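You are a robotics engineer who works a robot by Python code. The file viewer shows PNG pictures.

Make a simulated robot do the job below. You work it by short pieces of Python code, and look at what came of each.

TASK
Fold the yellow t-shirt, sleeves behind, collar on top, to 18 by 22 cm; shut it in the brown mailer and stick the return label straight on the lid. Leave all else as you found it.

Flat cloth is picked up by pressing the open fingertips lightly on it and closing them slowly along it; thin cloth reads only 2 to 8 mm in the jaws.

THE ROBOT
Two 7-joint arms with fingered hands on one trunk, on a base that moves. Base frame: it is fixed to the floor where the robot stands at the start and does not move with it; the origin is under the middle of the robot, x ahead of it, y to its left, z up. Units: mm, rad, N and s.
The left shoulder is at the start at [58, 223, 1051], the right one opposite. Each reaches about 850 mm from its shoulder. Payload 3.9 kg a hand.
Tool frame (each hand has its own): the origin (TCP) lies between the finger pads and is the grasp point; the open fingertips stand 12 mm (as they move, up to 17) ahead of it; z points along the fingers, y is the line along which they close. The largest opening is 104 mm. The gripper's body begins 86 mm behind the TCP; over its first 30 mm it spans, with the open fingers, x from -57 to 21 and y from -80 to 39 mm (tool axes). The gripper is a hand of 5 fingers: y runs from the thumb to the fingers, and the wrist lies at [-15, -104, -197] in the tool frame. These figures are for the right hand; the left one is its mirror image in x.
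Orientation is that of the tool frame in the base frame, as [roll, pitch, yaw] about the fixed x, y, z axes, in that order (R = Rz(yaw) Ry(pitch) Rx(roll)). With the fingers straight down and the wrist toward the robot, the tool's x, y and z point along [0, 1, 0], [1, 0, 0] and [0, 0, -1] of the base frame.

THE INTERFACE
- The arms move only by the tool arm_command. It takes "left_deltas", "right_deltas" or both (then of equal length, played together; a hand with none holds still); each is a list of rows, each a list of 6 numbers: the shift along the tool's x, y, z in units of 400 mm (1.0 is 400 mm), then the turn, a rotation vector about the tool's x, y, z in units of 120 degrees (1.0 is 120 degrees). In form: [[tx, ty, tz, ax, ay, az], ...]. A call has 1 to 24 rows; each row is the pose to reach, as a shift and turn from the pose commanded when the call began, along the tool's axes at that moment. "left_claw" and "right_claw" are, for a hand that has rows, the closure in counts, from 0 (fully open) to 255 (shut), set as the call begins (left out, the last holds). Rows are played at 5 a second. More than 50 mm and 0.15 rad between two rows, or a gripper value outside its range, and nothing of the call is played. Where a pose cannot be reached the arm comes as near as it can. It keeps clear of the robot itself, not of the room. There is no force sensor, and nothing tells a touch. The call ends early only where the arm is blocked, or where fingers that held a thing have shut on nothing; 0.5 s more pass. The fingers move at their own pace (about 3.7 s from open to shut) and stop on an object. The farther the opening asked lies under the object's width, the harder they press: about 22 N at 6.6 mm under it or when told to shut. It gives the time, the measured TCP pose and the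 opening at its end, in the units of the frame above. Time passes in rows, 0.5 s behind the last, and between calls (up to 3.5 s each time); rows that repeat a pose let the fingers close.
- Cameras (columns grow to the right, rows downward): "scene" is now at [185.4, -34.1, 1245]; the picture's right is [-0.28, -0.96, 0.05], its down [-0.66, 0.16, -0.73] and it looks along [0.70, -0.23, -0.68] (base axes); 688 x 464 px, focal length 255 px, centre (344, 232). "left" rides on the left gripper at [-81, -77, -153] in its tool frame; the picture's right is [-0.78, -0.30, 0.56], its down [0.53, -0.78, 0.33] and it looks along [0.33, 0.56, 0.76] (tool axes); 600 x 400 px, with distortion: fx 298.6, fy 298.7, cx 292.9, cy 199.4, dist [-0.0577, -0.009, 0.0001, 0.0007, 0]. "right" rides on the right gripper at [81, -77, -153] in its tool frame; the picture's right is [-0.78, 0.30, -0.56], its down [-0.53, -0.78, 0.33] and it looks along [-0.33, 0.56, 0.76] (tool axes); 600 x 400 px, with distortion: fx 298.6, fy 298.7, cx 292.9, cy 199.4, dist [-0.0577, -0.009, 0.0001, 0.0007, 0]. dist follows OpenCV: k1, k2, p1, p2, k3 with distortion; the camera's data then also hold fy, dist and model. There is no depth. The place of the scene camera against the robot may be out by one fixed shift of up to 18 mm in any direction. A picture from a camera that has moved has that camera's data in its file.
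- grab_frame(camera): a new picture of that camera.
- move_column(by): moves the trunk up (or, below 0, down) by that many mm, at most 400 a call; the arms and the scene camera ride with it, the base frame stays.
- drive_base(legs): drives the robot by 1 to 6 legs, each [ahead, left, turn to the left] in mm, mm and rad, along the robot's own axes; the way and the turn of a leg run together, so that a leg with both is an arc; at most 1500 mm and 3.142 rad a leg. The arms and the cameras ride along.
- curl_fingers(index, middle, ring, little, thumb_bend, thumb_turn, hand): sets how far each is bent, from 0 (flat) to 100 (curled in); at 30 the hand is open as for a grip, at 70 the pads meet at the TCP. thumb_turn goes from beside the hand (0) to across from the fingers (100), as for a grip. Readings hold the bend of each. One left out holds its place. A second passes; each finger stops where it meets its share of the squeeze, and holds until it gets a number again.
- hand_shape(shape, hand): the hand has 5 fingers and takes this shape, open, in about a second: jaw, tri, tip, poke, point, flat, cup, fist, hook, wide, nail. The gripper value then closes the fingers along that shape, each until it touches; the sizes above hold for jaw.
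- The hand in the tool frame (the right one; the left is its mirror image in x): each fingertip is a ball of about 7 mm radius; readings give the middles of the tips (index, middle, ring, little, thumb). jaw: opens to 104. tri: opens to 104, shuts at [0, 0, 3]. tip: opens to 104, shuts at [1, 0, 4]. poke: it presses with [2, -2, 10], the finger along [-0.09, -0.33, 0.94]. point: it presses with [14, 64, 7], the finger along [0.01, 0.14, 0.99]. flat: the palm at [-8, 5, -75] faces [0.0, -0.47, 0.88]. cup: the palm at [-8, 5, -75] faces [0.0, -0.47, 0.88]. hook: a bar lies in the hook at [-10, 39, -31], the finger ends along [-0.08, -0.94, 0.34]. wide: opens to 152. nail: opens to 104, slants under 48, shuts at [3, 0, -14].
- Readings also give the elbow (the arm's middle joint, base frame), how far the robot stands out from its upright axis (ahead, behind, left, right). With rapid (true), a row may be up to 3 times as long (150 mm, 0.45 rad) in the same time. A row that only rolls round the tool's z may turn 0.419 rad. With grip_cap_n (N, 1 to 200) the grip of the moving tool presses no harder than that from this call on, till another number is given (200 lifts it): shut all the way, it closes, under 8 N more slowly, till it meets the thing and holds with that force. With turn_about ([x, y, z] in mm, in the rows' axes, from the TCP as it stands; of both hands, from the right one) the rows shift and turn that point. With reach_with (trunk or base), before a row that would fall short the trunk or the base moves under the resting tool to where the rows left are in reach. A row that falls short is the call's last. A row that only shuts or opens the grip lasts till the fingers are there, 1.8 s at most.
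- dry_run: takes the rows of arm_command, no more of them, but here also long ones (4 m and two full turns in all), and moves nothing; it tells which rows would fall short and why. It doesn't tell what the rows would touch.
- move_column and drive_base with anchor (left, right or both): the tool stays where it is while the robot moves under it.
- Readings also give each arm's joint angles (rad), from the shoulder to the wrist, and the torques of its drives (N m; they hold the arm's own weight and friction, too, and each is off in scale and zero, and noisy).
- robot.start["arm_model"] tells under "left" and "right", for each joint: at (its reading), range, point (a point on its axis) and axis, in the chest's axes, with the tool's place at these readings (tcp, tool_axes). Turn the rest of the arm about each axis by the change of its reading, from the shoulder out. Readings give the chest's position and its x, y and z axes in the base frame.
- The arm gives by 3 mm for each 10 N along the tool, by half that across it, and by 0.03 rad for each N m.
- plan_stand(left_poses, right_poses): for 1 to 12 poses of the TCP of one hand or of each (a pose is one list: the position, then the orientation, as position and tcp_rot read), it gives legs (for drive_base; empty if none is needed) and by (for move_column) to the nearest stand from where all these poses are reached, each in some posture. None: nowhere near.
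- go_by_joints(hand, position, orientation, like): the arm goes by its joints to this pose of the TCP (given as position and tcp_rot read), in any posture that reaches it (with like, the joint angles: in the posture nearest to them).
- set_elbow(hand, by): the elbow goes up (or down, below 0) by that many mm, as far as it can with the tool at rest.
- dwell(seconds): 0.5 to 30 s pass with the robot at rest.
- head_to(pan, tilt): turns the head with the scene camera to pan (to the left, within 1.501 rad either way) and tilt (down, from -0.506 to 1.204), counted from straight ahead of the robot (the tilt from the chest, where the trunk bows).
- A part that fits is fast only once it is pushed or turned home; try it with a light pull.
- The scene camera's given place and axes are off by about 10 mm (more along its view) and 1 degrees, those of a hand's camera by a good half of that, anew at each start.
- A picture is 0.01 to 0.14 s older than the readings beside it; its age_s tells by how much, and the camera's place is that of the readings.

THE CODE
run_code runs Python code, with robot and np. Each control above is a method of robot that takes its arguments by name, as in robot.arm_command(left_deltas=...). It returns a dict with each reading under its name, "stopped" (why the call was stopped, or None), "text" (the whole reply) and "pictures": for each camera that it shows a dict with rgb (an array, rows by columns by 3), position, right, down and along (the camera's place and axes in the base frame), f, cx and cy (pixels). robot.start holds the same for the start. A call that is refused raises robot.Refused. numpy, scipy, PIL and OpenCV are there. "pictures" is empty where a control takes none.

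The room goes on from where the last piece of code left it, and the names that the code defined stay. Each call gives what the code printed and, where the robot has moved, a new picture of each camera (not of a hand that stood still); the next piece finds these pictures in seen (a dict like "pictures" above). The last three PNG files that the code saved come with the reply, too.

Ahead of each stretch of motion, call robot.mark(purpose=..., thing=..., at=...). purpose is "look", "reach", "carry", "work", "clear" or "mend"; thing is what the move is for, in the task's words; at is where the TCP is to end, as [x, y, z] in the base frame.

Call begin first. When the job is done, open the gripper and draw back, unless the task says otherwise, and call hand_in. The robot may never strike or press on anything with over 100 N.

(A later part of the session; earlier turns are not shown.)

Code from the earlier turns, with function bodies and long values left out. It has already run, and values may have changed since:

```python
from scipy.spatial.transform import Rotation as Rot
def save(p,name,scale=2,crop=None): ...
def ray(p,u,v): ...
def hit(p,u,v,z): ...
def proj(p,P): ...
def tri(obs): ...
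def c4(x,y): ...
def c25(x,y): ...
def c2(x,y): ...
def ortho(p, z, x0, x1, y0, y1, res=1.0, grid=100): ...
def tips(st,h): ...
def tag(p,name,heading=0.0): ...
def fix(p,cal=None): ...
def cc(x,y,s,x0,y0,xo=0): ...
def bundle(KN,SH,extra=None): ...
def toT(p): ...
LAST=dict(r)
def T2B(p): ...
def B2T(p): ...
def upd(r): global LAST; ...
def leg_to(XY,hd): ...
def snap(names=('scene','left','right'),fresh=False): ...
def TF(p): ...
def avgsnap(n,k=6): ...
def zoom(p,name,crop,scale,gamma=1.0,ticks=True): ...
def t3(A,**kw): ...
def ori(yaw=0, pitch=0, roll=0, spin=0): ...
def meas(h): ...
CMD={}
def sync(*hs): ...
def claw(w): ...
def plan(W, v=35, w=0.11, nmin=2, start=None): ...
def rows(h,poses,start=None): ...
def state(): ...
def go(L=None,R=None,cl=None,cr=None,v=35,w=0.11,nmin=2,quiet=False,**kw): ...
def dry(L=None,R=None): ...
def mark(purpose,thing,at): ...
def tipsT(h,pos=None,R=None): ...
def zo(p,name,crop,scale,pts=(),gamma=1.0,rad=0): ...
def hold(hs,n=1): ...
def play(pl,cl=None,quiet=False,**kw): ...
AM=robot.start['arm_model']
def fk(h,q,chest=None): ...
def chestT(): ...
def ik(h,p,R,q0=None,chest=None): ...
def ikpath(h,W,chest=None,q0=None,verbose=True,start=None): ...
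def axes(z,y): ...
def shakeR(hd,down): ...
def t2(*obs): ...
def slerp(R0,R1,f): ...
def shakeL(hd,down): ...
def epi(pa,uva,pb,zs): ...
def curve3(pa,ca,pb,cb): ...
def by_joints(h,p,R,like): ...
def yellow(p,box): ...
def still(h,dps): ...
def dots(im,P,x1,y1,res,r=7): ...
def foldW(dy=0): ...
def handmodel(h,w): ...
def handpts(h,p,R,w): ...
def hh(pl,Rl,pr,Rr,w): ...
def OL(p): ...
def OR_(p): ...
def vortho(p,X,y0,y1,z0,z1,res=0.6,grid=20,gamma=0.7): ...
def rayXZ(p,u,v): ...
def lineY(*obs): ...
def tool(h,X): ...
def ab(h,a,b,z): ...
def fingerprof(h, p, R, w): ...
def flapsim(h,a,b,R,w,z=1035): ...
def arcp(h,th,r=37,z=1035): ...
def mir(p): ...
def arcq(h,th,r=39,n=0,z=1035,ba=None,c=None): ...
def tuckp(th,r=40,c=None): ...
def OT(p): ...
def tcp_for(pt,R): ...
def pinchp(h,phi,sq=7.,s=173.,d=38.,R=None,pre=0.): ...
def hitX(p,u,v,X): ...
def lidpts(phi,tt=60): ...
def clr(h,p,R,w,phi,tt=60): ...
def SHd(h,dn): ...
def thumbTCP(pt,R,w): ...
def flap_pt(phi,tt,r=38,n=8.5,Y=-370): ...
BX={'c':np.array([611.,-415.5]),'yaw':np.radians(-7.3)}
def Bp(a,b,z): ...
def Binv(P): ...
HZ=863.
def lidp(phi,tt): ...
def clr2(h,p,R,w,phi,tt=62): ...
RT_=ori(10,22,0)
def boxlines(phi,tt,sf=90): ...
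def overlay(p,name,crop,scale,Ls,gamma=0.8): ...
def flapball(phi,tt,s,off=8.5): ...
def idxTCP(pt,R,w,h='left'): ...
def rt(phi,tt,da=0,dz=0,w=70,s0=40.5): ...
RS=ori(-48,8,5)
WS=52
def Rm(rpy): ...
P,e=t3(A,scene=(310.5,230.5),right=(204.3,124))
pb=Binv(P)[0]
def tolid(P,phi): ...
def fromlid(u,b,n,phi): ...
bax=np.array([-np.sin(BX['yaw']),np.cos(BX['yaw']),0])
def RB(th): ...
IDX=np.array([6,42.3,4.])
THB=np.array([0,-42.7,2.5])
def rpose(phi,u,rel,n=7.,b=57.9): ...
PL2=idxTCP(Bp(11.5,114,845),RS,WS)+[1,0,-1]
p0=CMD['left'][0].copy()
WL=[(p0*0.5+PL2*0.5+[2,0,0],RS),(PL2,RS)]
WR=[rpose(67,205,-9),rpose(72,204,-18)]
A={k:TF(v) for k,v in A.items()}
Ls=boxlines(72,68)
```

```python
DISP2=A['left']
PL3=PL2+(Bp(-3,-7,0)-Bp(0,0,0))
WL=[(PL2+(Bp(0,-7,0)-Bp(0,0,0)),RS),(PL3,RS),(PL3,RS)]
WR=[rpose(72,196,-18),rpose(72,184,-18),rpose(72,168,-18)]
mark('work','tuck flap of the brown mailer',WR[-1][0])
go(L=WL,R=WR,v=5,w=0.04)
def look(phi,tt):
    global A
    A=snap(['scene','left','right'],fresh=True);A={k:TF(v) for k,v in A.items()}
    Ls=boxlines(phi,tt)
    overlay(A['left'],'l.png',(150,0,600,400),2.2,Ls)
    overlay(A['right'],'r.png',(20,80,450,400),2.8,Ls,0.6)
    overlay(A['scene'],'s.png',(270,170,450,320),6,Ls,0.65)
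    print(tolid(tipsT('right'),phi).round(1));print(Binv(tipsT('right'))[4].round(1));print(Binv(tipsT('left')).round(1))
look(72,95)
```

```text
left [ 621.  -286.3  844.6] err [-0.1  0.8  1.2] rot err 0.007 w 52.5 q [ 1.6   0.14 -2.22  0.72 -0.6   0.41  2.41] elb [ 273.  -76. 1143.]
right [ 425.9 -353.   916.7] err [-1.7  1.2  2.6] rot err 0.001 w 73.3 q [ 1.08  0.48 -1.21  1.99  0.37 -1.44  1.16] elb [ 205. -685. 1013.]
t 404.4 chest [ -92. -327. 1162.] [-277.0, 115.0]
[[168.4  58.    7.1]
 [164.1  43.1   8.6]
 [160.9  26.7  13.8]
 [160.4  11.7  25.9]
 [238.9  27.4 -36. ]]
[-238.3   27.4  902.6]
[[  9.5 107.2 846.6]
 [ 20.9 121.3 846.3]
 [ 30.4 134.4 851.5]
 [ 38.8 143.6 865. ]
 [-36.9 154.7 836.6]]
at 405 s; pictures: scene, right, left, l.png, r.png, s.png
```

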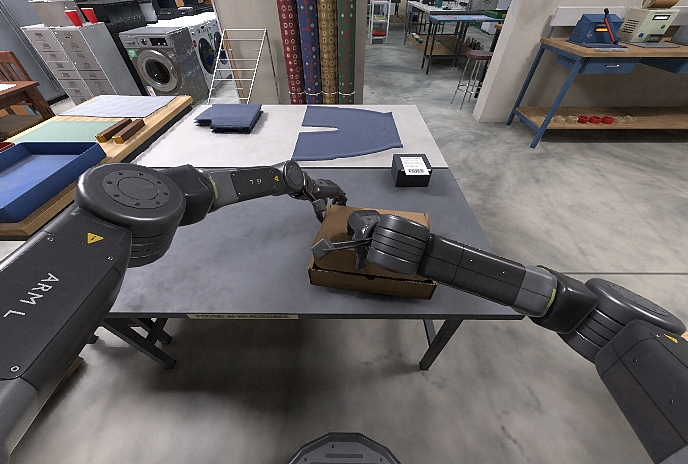

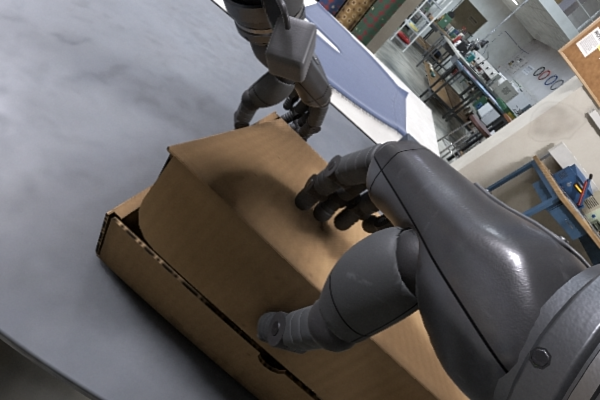

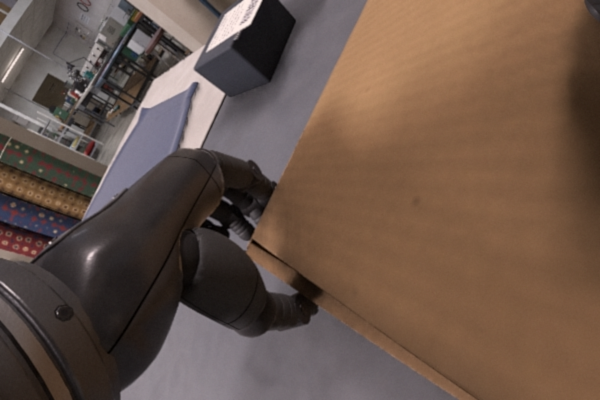

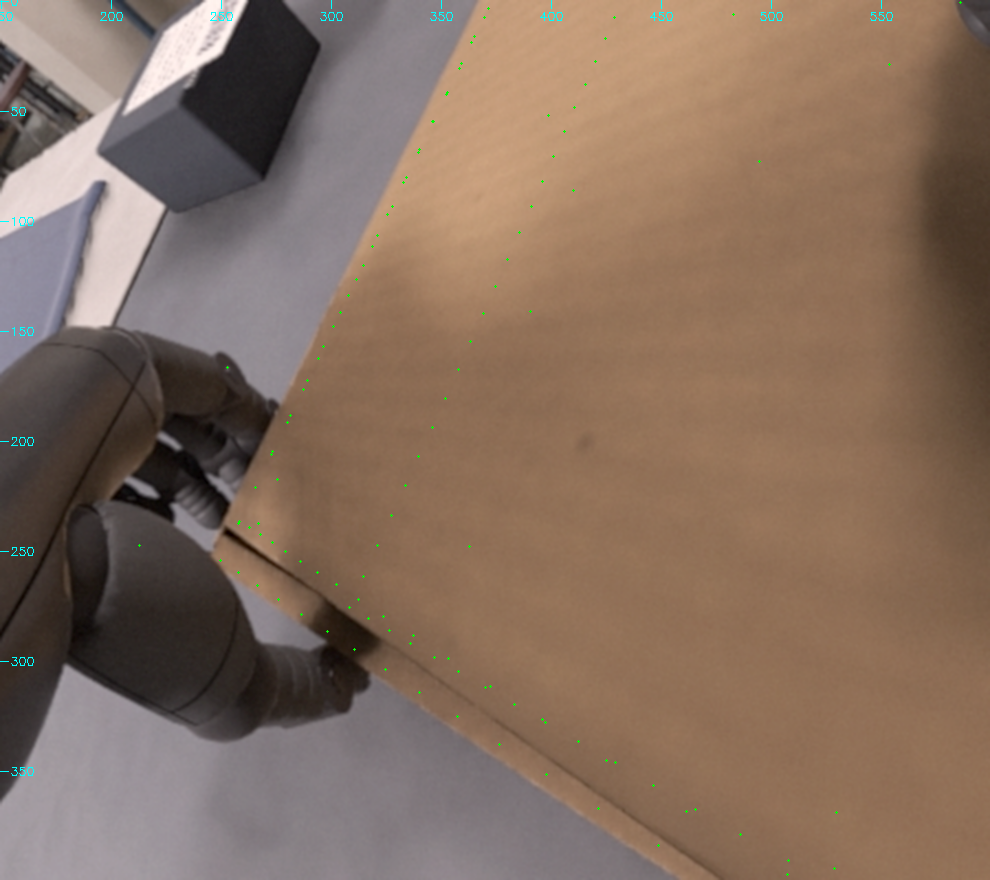

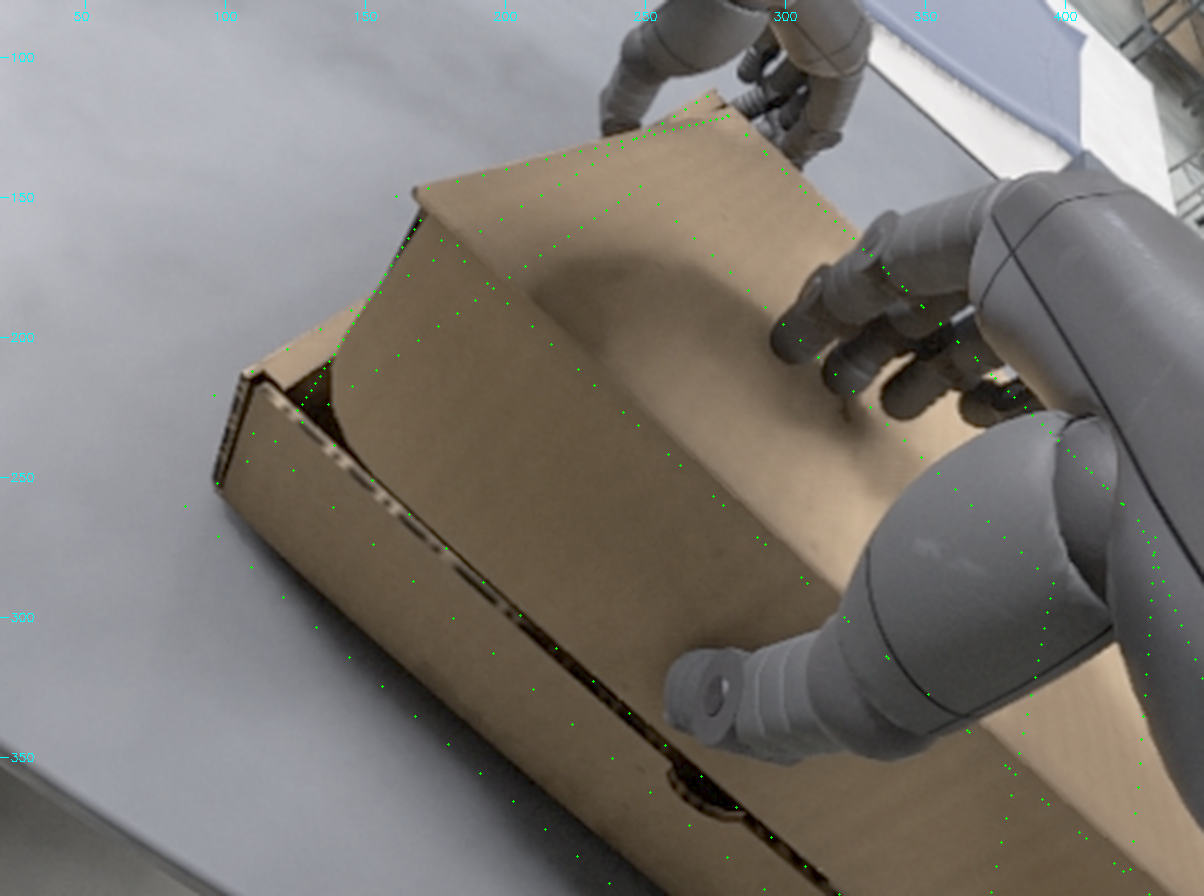

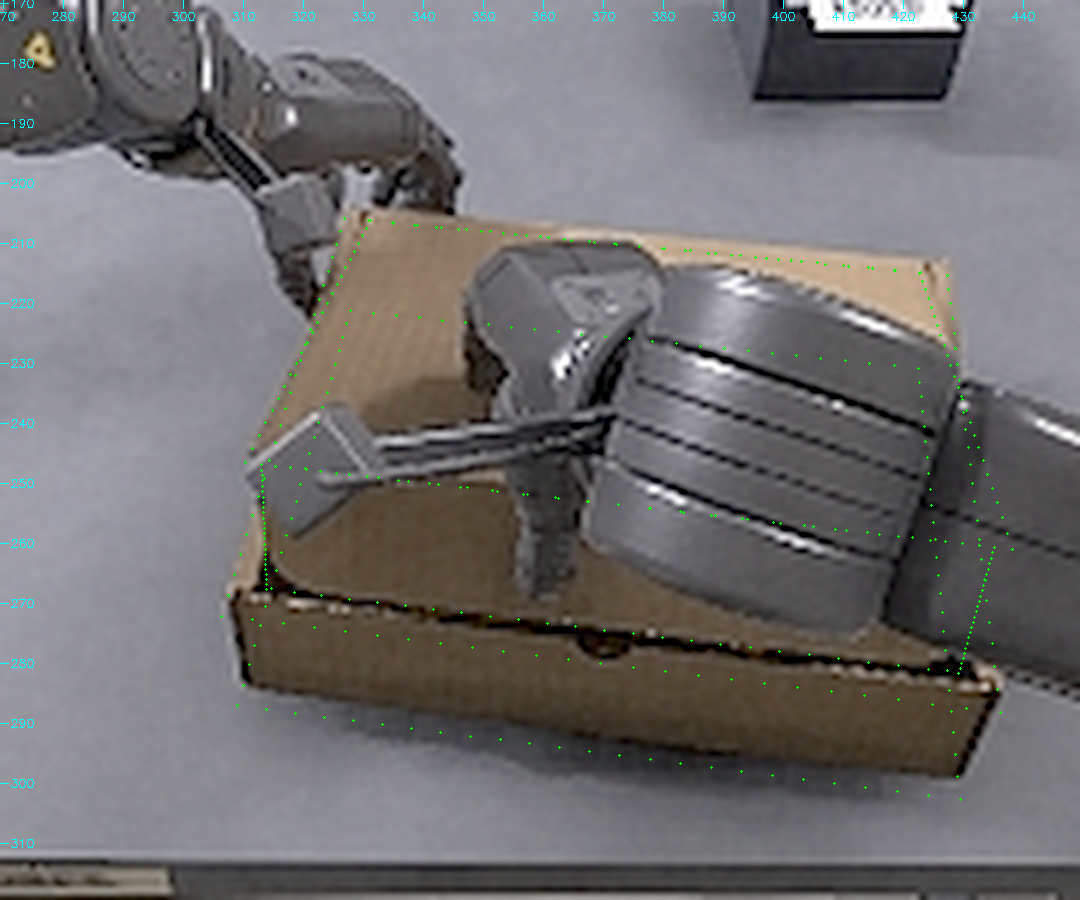

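```python
zoom(A['right'],'r.png',(85,130,245,300),6,0.6)
zoom(A['right'],'r2.png',(190,270,350,400),7,0.55)
zoom(TF(avgsnap('scene',4)),'s.png',(300,235,445,305),9,0.55)
```

```text
at 405 s; pictures: r.png, r2.png, s.png
```

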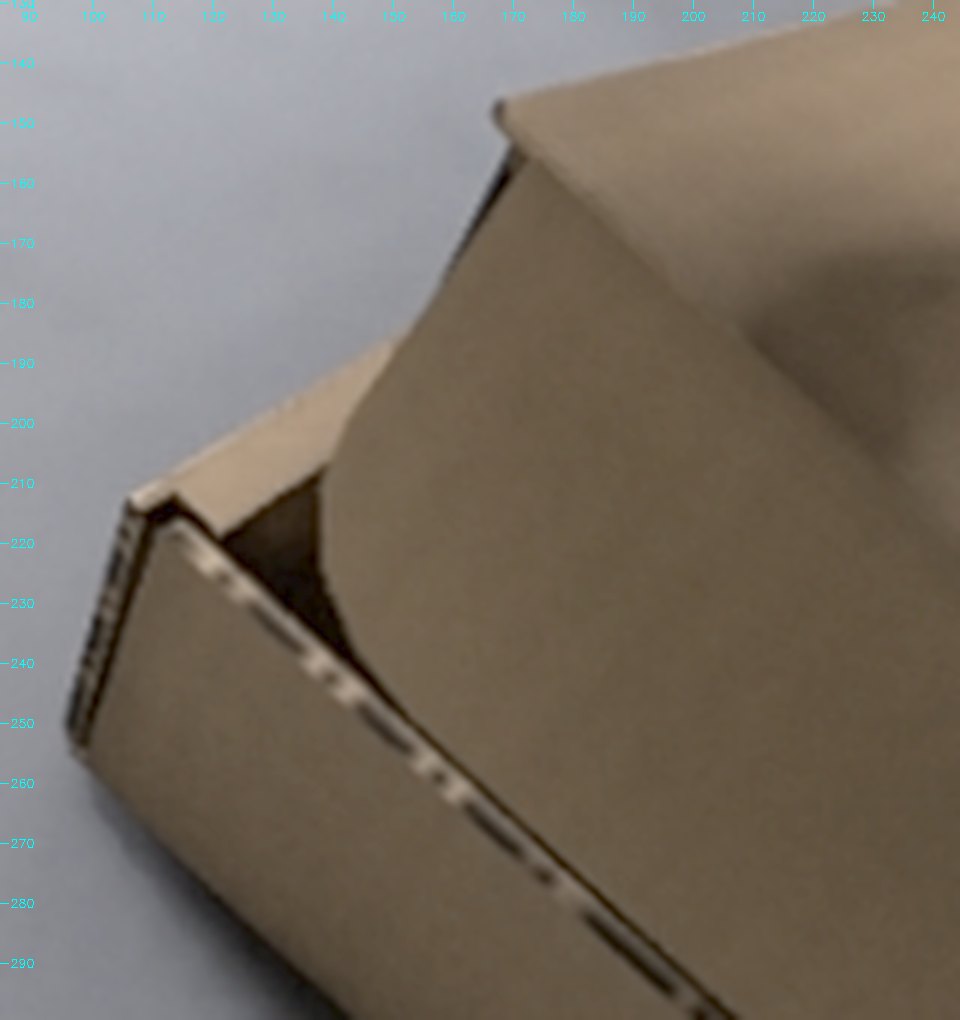

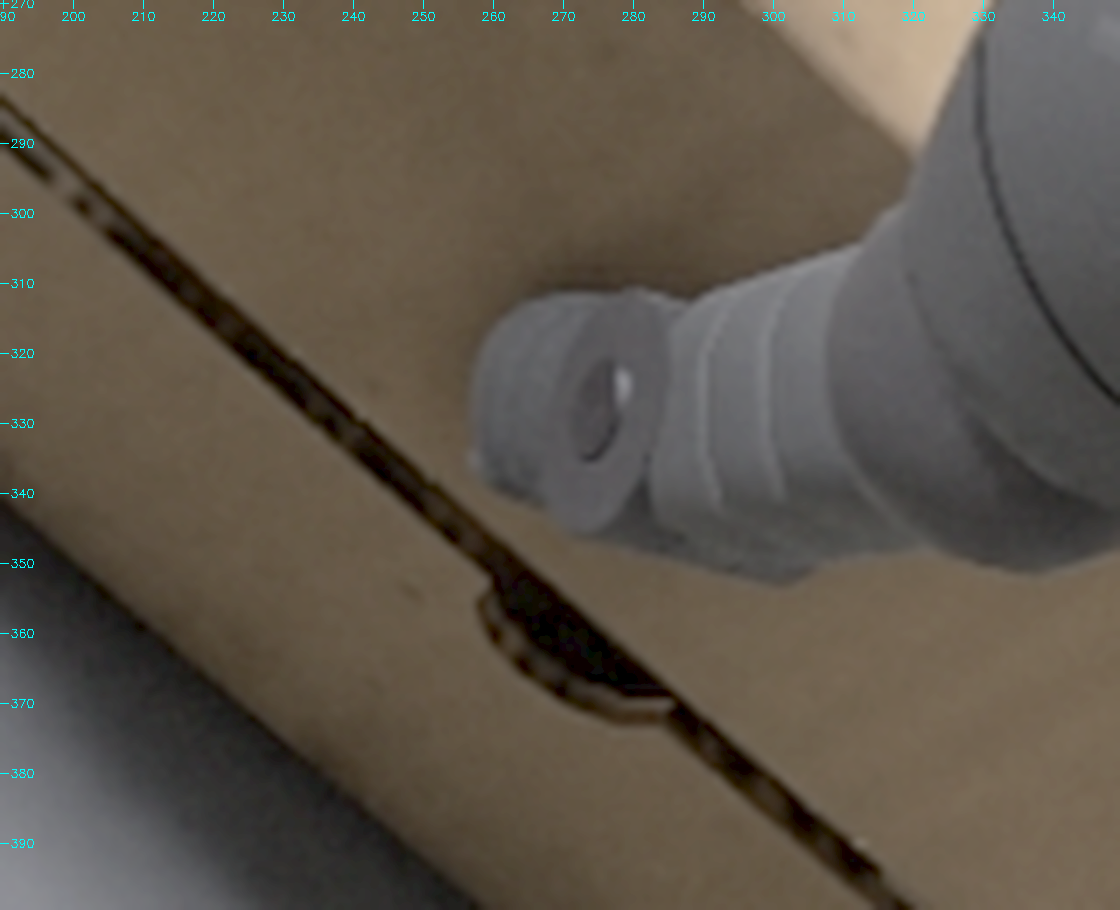

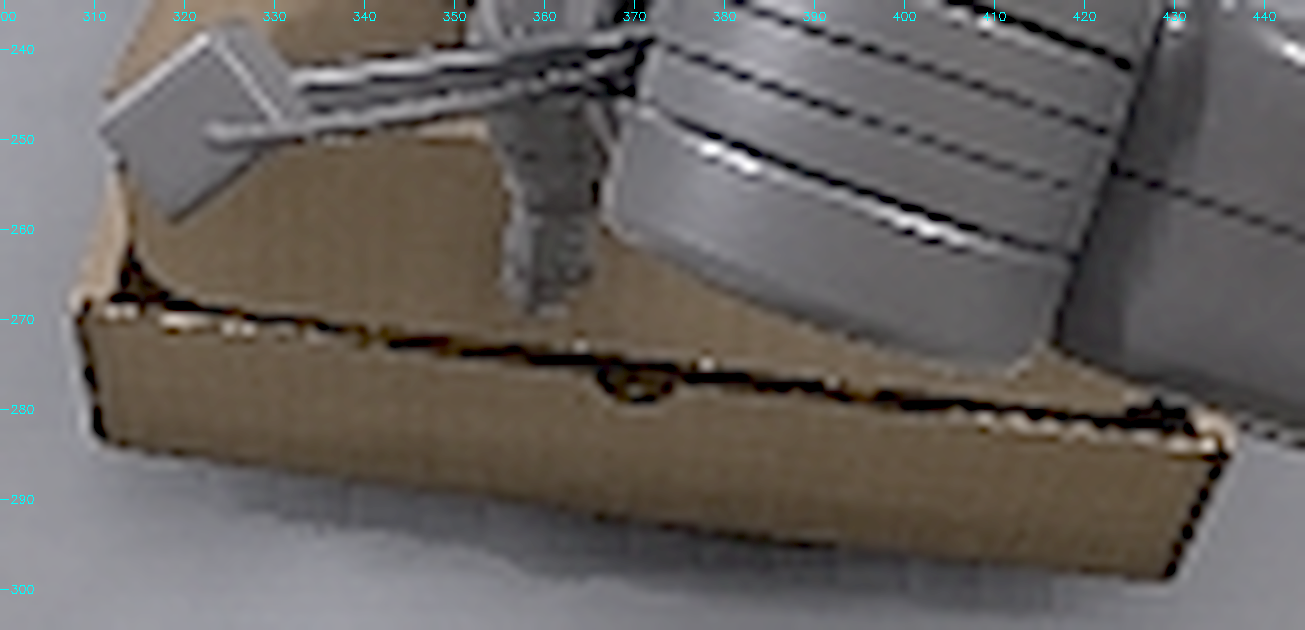

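```python
S=A['scene']
for nm,uv0,uv1 in [('RL',(327,206),(327.5,204.5)),('RR',(428.3,215.3),(427.5,212.7)),('FL',(307.5,271.5),(308.3,268)),('FR',(436.5,288),(436.3,283.5)),]:
    print(nm,Binv(hit(S,*uv0,862)).round(1),Binv(hit(S,*uv1,862)).round(1))
for nm,uv0,uv1 in [('FLb',(309.7,286.7),(310.7,283.3)),('FRb',(429.7,302.7),(429.3,298.5))]:
    print(nm,Binv(hit(S,*uv0,800)).round(1),Binv(hit(S,*uv1,800)).round(1))
print('cam',Binv(np.array(S['position'])).round(),Binv(np.array(A['right']['position'])).round())
print('FL',Binv(t3(A,scene=(308.3,268),right=(105.5,212.5))[0]))
Rr=A['right']
for z in (862,868,874): print(z,'wall top inner',Binv(hit(Rr,190,285.5,z)).round(1),Binv(hit(S,350,272.5,z)).round(1))
for z in (866,872,878,884): print(z,'tip',Binv(hit(Rr,190,282.7,z)).round(1),Binv(hit(S,350,271.7,z)).round(1))
for z in (930,935,940): print(z,'crease',Binv(hit(Rr,168,147,z)).round(1),Binv(hit(Rr,320,292,z)).round(1),Binv(hit(S,350,249.5,z)).round(1))
print('rear corner left cam',Binv(hit(A['left'],245.5,251.5,862)),Binv(hit(DISP2,257,250.5,862)))
print(LAST['right_joint torques'] if 'right_joint torques' in LAST else [k for k in LAST])
```

```text
RL [[  0.9 144.8 862. ]] [[  8.  144.7 862. ]]
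RR [[   2.2 -147.7  862. ]] [[  13.4 -146.4  862. ]]
FL [[-238.3  143.1  862. ]] [[-228.3  143.7  862. ]]
FR [[-239.8 -145.6  862. ]] [[-228.  -146.4  862. ]]
FLb [[-239.1  143.8  800. ]] [[-229.1  143.7  800. ]]
FRb [[-240.2 -145.4  800. ]] [[-229.  -145.5  800. ]]
cam [[-572.    8. 1341.]] [[-325.   78. 1051.]]
FL [[-242.62  138.4   882.5 ]]
862 wall top inner [[-229.6   74.9  862. ]] [[-226.7   46.   862. ]]
868 wall top inner [[-232.6   75.   868. ]] [[-231.    45.5  868. ]]
874 wall top inner [[-235.6   75.1  874. ]] [[-235.3   45.1  874. ]]
866 tip [[-230.2   76.2  866. ]] [[-227.3   46.   866. ]]
872 tip [[-233.3   76.3  872. ]] [[-231.7   45.5  872. ]]
878 tip [[-236.3   76.3  878. ]] [[-236.   45.  878.]]
884 tip [[-239.4   76.4  884. ]] [[-240.4   44.5  884. ]]
930 crease [[-216.   134.7  930. ]] [[-217.    21.3  930. ]] [[-216.3   48.4  930. ]]
935 crease [[-220.5  132.4  935. ]] [[-221.4   23.7  935. ]] [[-220.7   47.9  935. ]]
940 crease [[-225.  130.  940.]] [[-225.9   26.   940. ]] [[-225.    47.5  940. ]]
rear corner left cam [[  6.99 145.16 862.  ]] [[ -1.53 146.7  862.  ]]
[14.27, 1.55, 5.03, 1.61, -0.94, 0.3, -0.06]
at 405 s; pictures: none, as the robot has not moved
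```

```python
av=Bp(1,0,0)-Bp(0,0,0)
p0,R0=CMD['right']
WR=[(p0+av*11+[0,0,-2],R0),(p0+av*14+[0,0,-8],RB(-18+9+1.5))]
mark('work','tuck flap of the brown mailer',WR[-1][0])
go(R=WR,v=4,w=0.04)
A=snap(['scene','left','right'],fresh=True);A={k:TF(v) for k,v in A.items()}
print(Binv(tipsT('right')).round(1));print(Binv(tipsT('left')).round(1))
zoom(A['right'],'r.png',(60,100,380,400),3.4,0.6)
zoom(TF(avgsnap('scene',3)),'s.png',(300,190,445,305),8,0.55)
```

```text
STOPPED: stopped in row 6 (right hand): the held thing left the tool; the commanded pose is now the measured one
NOTE ['stopped in row 6 (right hand): the held thing left the tool; the commanded pose is now the measured one']
halted at chunk 0
left [ 623.1 -285.9  845.2] err [2.  1.3 1.8] rot err 0.012 w 51.4 q [ 1.6   0.13 -2.22  0.71 -0.6   0.41  2.41] elb [ 273.  -77. 1142.]
right [ 437.7 -356.2  908.6] err [-3.7 -0.   2.5] rot err 0.011 w 68.1 q [ 1.07  0.48 -1.21  1.96  0.35 -1.39  1.15] elb [ 203. -687. 1010.]
t 406.5 chest [ -92. -327. 1162.] [-277.0, 115.0]
Traceback (most recent call last):
  File "code193", line 6, in <module>
    go(R=WR,v=4,w=0.04)
    ~~^^^^^^^^^^^^^^^^^
  File "code14", line 72, in go
    return play(plan(W,v,w,nmin),c,quiet,**kw)
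  File "code18", line 14, in play
    print('halted at chunk',i);state();raise RuntimeError('halt')
                                       ^^^^^^^^^^^^^^^^^^^^^^^^^^
RuntimeError: halt
at 407 s; pictures: scene, right
```

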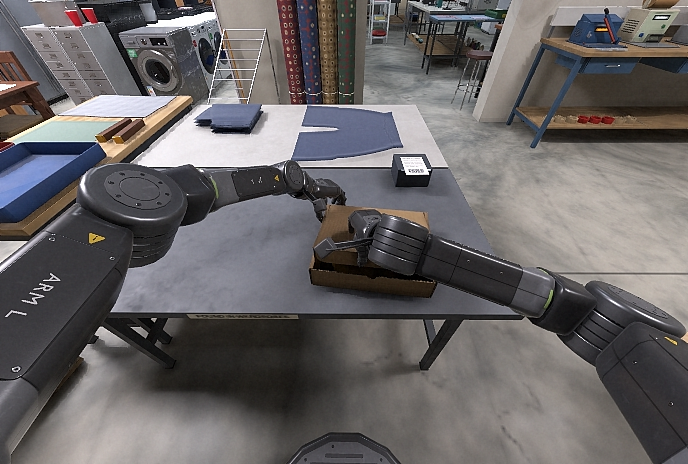

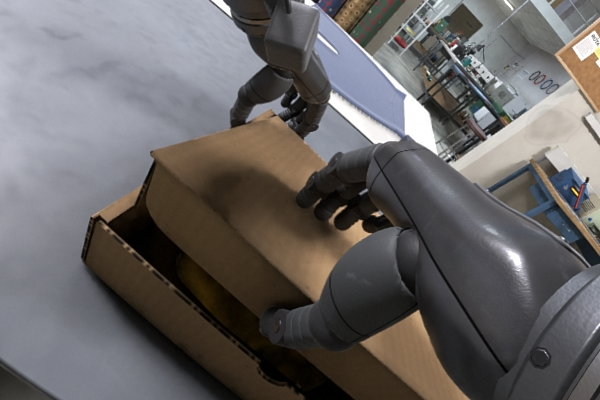

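```python
cmd_old=CMD['right'];lcmd=CMD['left']
print(LAST['text'])
A=snap(['scene','left','right'],fresh=True);A={k:TF(v) for k,v in A.items()}
print(Binv(tipsT('right')).round(1));print(Binv(tipsT('left')).round(1));print(LAST['right_fingertips'])
zoom(A['right'],'r.png',(60,100,380,400),3.4,0.6)
zoom(TF(avgsnap('scene',3)),'s.png',(300,190,445,305),8,0.55)
```

```text
time: 406.5
left_position: [683.5, -52.7, 845.2]
left_tcp_rot: [2.996, -0.09, 1.109]
left_grip_width: 51.4
left_shape: jaw
left_bend: [51.0, 50.0, 50.0, 50.0, 50.0, 100.0]
left_fingertips: [[-5.4, 32.8, 3.8], [11.6, 33.5, 4.2], [28.1, 33.2, 0.4], [41.7, 35.7, -11.7], [0.3, -33.0, 3.3]]
left_joint angles: [1.602, 0.133, -2.218, 0.712, -0.6, 0.407, 2.412]
left_joint torques: [25.54, -0.33, 3.93, -1.68, 0.32, -0.12, -0.1]
left_elbow: [283.0, 22.0, 1142.0]
right_position: [533.9, -182.8, 908.6]
right_tcp_rot: [2.892, -0.044, 2.099]
right_grip_width: 68.1
right_shape: jaw
right_bend: [43.0, 43.0, 43.0, 43.0, 45.0, 99.0]
right_fingertips: [[6.4, 42.7, 4.3], [-10.5, 43.2, 4.2], [-26.9, 42.5, -0.6], [-41.9, 44.7, -12.5], [0.1, -41.7, 2.2]]
right_joint angles: [1.07, 0.483, -1.211, 1.957, 0.346, -1.389, 1.148]
right_joint torques: [15.49, 1.42, 5.81, 2.31, -1.12, 0.44, -0.02]
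right_elbow: [428.0, -574.0, 1010.0]
right joints allow a turn about the tool's z of: [0.873, -3.84]
trunk travel left (down, up): [-277.0, 115.0]
robot x, y, heading: [39.8, -331.0, 0.349]
stands out: [760.0, 380.0, 330.0, 430.0]
chest position: [26.9, -338.5, 1161.8]
chest axes: [[0.938, 0.3429, -0.0511], [-0.3434, 0.9392, 0.0003], [0.0481, 0.0172, 0.9987]]
head pan, tilt: [0.0, 0.75]
stopped in row 6 (right hand): the held thing left the tool; the commanded pose is now the measured one
[[-145.8   57.6  915.3]
 [-140.1   41.7  914.7]
 [-136.7   25.4  918.5]
 [-132.6   10.4  929.9]
 [-222.3   26.8  896.2]]
[[ 11.8 109.5 845.7]
 [ 23.  122.3 846.9]
 [ 32.4 135.4 852.1]
 [ 40.7 144.6 865.6]
 [-35.1 155.2 837.2]]
[[6.4, 42.7, 4.3], [-10.5, 43.2, 4.2], [-26.9, 42.5, -0.6], [-41.9, 44.7, -12.5], [0.1, -41.7, 2.2]]
at 407 s; pictures: r.png, s.png
```

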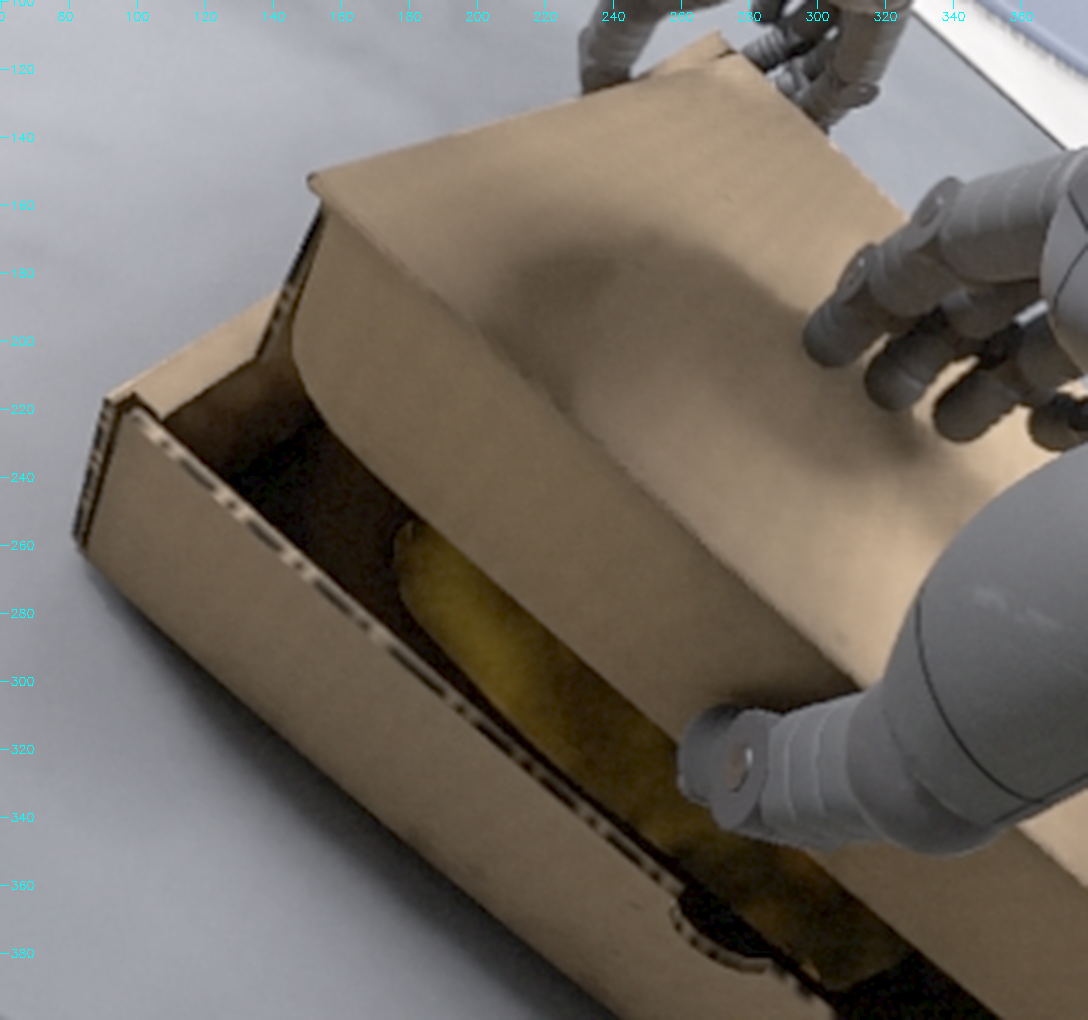

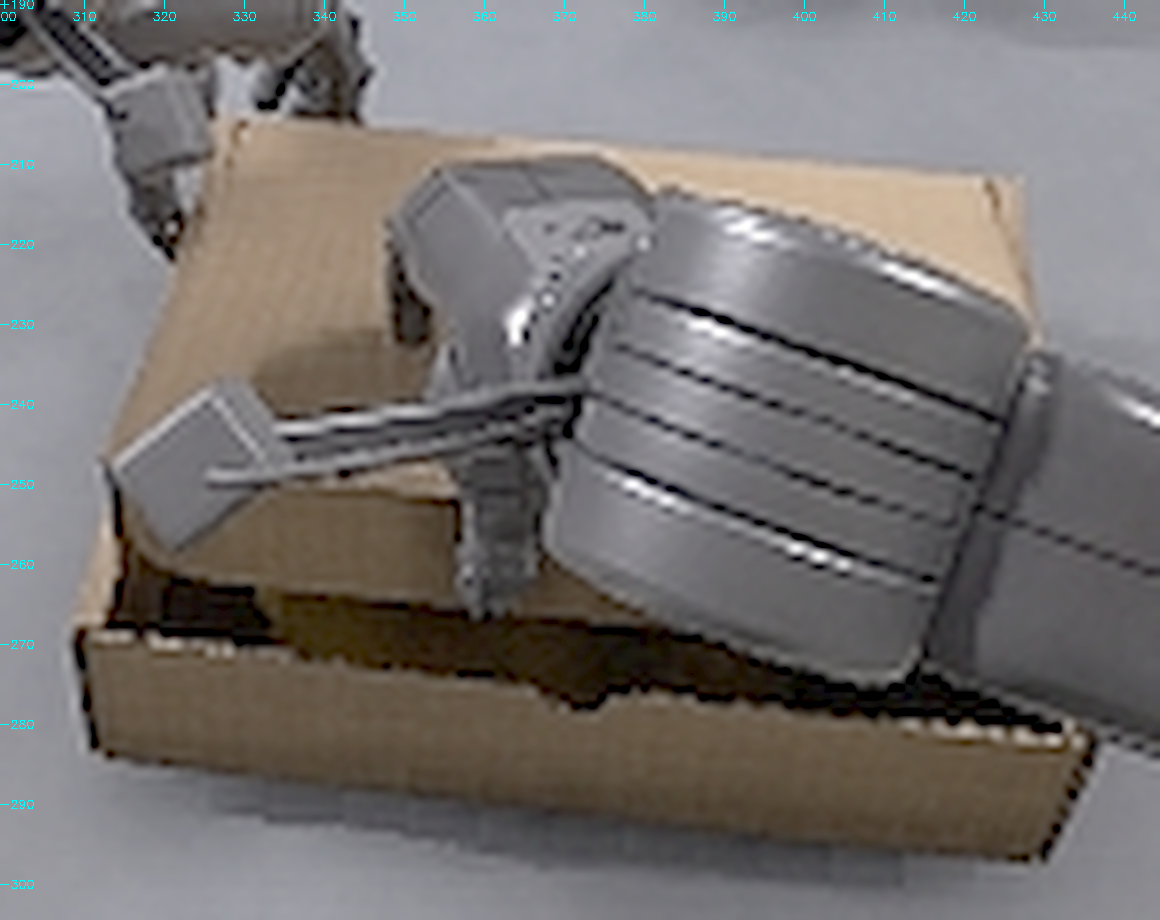

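```python
S=A['scene'];Rr=A['right']
for z in (868,874,880): print(z,'tip',Binv(hit(Rr,200,266.5,z)).round(1),Binv(hit(S,340,263.5,z)).round(1))
for z in (924,930,936): print(z,'crease',Binv(hit(Rr,151,152,z)).round(1),Binv(hit(S,345,251.3,z)).round(1))
print('wall',Binv(hit(Rr,190,304,862)).round(1),Binv(hit(S,309,267.7,862)).round(1),Binv(hit(S,436,281.7,862)).round(1))
sync()
p0,R0=CMD['right'];th0=p0+R0@np.array([0,-42,2.3]);print(Binv(th0))
def turnb(R,deg): return Rot.from_rotvec(-np.radians(deg)*bax).as_matrix()@R
WR=[]
for da,dz,dg in [(-2.5,-11,2.7),(-8,-23.5,5.6)]:
    R=turnb(R0,dg);p=th0+av*da+[0,0,dz]-R@np.array([0,-42,2.3]);WR.append((p,R));print(p.round(1),Binv(np.array([p+R@THB,p+R@IDX])).round(1))
mark('work','tuck flap of the brown mailer',WR[-1][0])
try: go(R=WR,v=5,w=0.04)
except RuntimeError: sync()
A=snap(['scene','left','right'],fresh=True);A={k:TF(v) for k,v in A.items()}
print(Binv(tipsT('right')).round(1));print(Binv(tipsT('left')).round(1))
zoom(A['right'],'r.png',(60,80,380,400),3.2,0.6)
zoom(TF(avgsnap('scene',3)),'s.png',(300,190,445,305),8,0.55)
```

```text
868 tip [[-210.5   77.2  868. ]] [[-209.    71.9  868. ]]
874 tip [[-214.1   77.1  874. ]] [[-213.6   71.1  874. ]]
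880 tip [[-217.7   77.1  880. ]] [[-218.2   70.3  880. ]]
924 crease [[-217.   133.6  924. ]] [[-217.7   58.9  924. ]]
930 crease [[-221.9  130.7  930. ]] [[-222.8   58.2  930. ]]
936 crease [[-226.9  127.8  936. ]] [[-227.9   57.4  936. ]]
wall [[-230.    65.9  862. ]] [[-227.1  142.2  862. ]] [[-223.2 -146.3  862. ]]
[[-222.5    26.66  896.01]]
[ 434.6 -355.8  899.4] [[-225.6   26.5  884.6]
 [-149.6   57.1  908. ]]
[ 428.4 -354.9  888.8] [[-231.1   26.5  872.1]
 [-156.3   57.1  899.3]]
left [ 622.8 -285.6  845.1] err [-0.3  0.3 -0.1] rot err 0.002 w 51.8 q [ 1.6   0.13 -2.22  0.71 -0.6   0.41  2.41] elb [ 273.  -77. 1142.]
right [ 429.5 -355.   891.1] err [ 1.1 -0.1  2.3] rot err 0.008 w 70.7 q [ 1.    0.49 -1.26  2.    0.15 -1.36  1.21] elb [ 189. -689.  992.]
t 408.2 chest [ -92. -327. 1162.] [-277.0, 115.0]
[[-154.5   57.5  902.6]
 [-149.2   41.5  901.7]
 [-146.2   25.2  905.7]
 [-143.4   10.1  917.3]
 [-230.2   26.7  873.6]]
[[ 10.7 109.  845.9]
 [ 22.6 122.5 846.9]
 [ 32.  135.6 852.1]
 [ 40.3 144.8 865.6]
 [-35.4 155.5 837.1]]
at 408 s; pictures: scene, right, r.png, s.png
```

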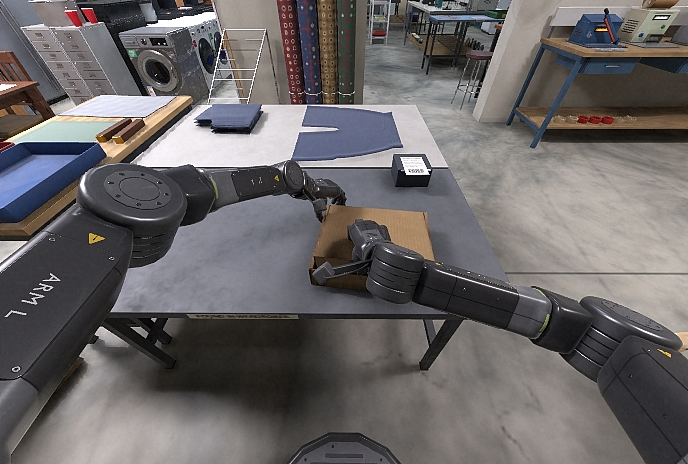

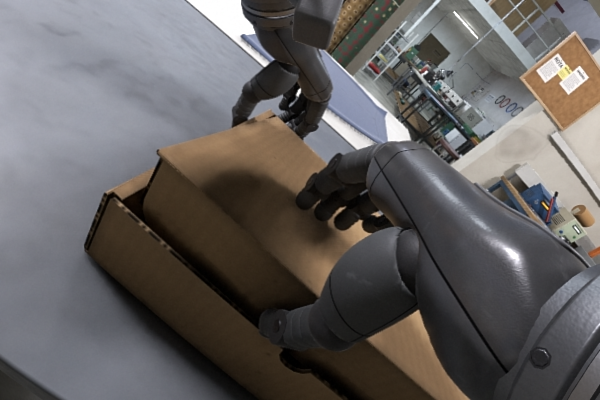

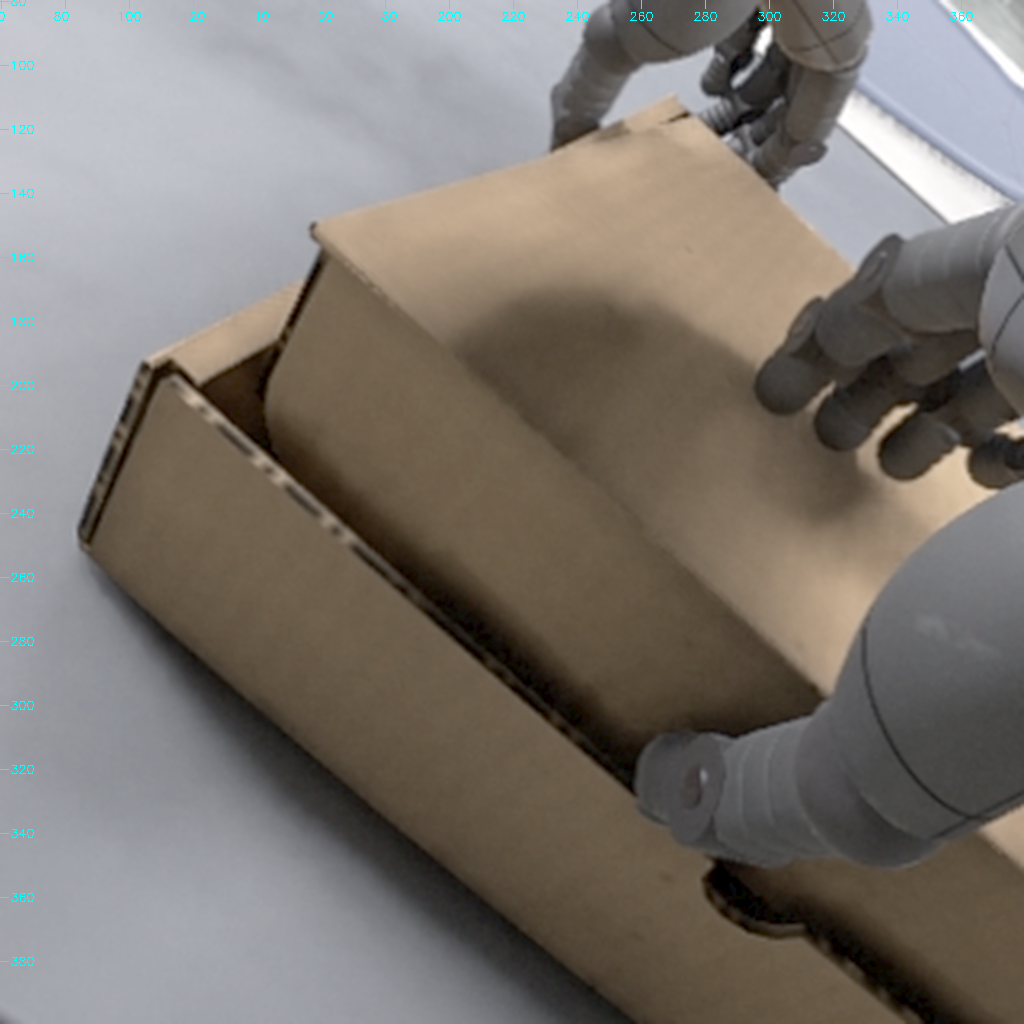

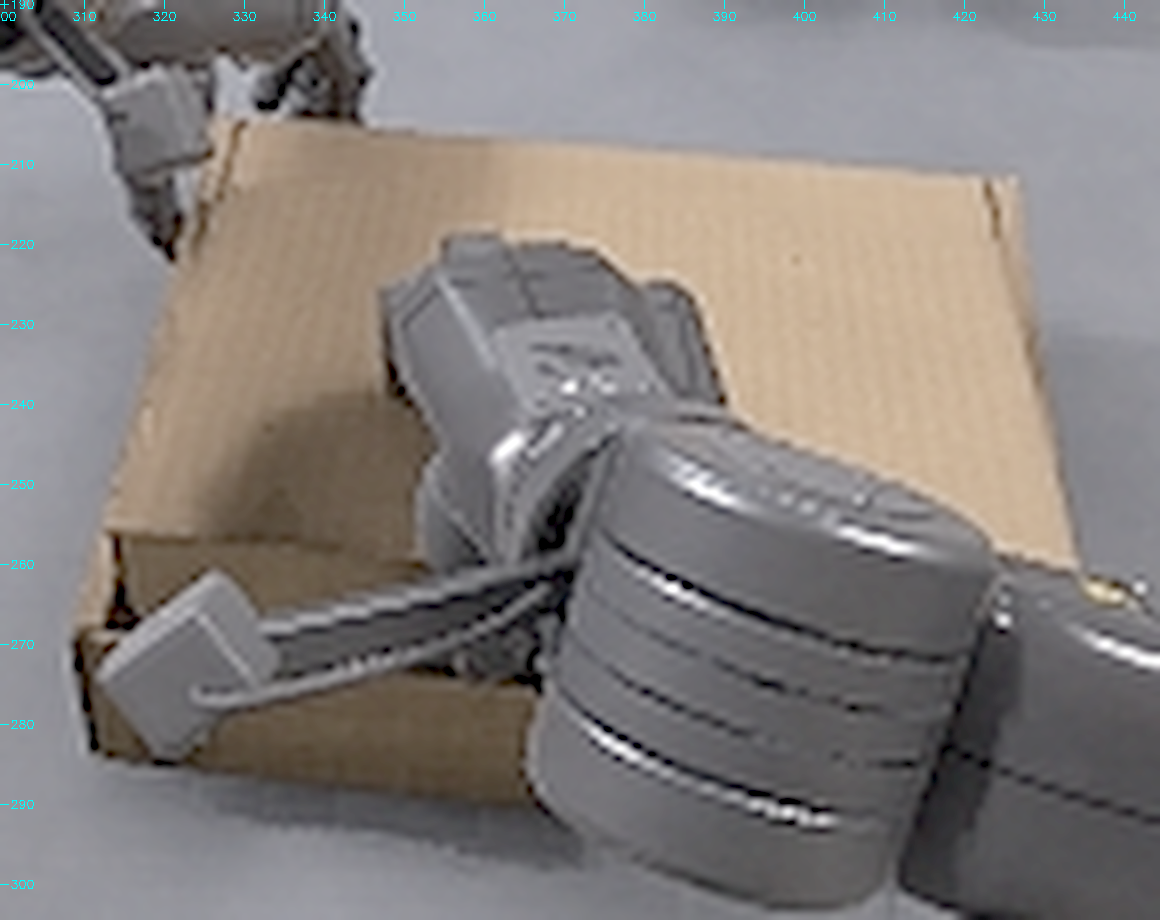

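```python
p0,R0=CMD['right'];IDXo=np.array([6,59,3.])
i0=p0+R0@IDX;print(Binv(i0))
b0=Binv(i0)[0]
W1=Bp(b0[0]-0.5,b0[1],b0[2]-1.5)-R0@IDXo
R2=turnb(R0,3)
W2=Bp(-159.5,b0[1],882)-turnb(R0,1.5)@IDXo
W3=Bp(-160.5,b0[1],866.5)-R2@IDXo
print(W1,W2,W3,Binv(W3+R2@np.array([0,-60,2])))
mark('work','lid of the brown mailer',W3)
pl=plan({'right':[(W1,R0),(W2,turnb(R0,1.5)),(W3,R2)]},v=[3.2,6,5],w=0.05)
pl['right']+= [pl['right'][-1]]
try: play(pl,{'right':0})
except RuntimeError: sync()
A=snap(['scene','left','right'],fresh=True);A={k:TF(v) for k,v in A.items()}
print(Binv(tipsT('right')).round(1));print(LAST['right_fingertips']);print(Binv(tipsT('left')).round(1))
zoom(A['right'],'r.png',(0,40,380,400),2.8,0.6)
zoom(A['left'],'l.png',(150,0,600,400),2.2,0.7)
zoom(TF(avgsnap('scene',3)),'s.png',(290,190,445,305),7,0.55)
```

```text
[[-156.33   57.09  899.3 ]]
[ 412.71 -357.46  880.73] [ 410.52 -357.15  863.58] [ 410.03 -357.08  846.74] [[-263.35   16.64  821.96]]
left [ 621.7 -286.5  844.9] err [-1.4 -0.6 -0.3] rot err 0.005 w 52.2 q [ 1.6   0.13 -2.21  0.71 -0.6   0.41  2.4 ] elb [ 273.  -77. 1142.]
right [ 411.4 -356.1  849.7] err [1.4 1.  3. ] rot err 0.017 w 94.0 q [ 0.9   0.52 -1.34  2.01 -0.06 -1.31  1.29] elb [ 168. -694.  969.]
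t 411.7 chest [ -93. -327. 1162.] [-277.0, 115.0]
[[-161.1   57.2  870.3]
 [-152.3   42.4  869.2]
 [-148.2   25.4  873.7]
 [-154.6    7.5  889.7]
 [-261.5   17.9  825.3]]
[[5.8, 57.4, 2.4], [-11.0, 60.4, 4.9], [-28.4, 60.9, 0.1], [-43.4, 56.6, -19.2], [-0.4, -59.3, 0.9]]
[[  9.7 107.9 845.7]
 [ 21.6 121.3 846.6]
 [ 31.1 134.4 851.8]
 [ 39.4 143.6 865.3]
 [-36.3 154.6 836.9]]
at 416 s; pictures: scene, right, r.png, l.png, s.png
```

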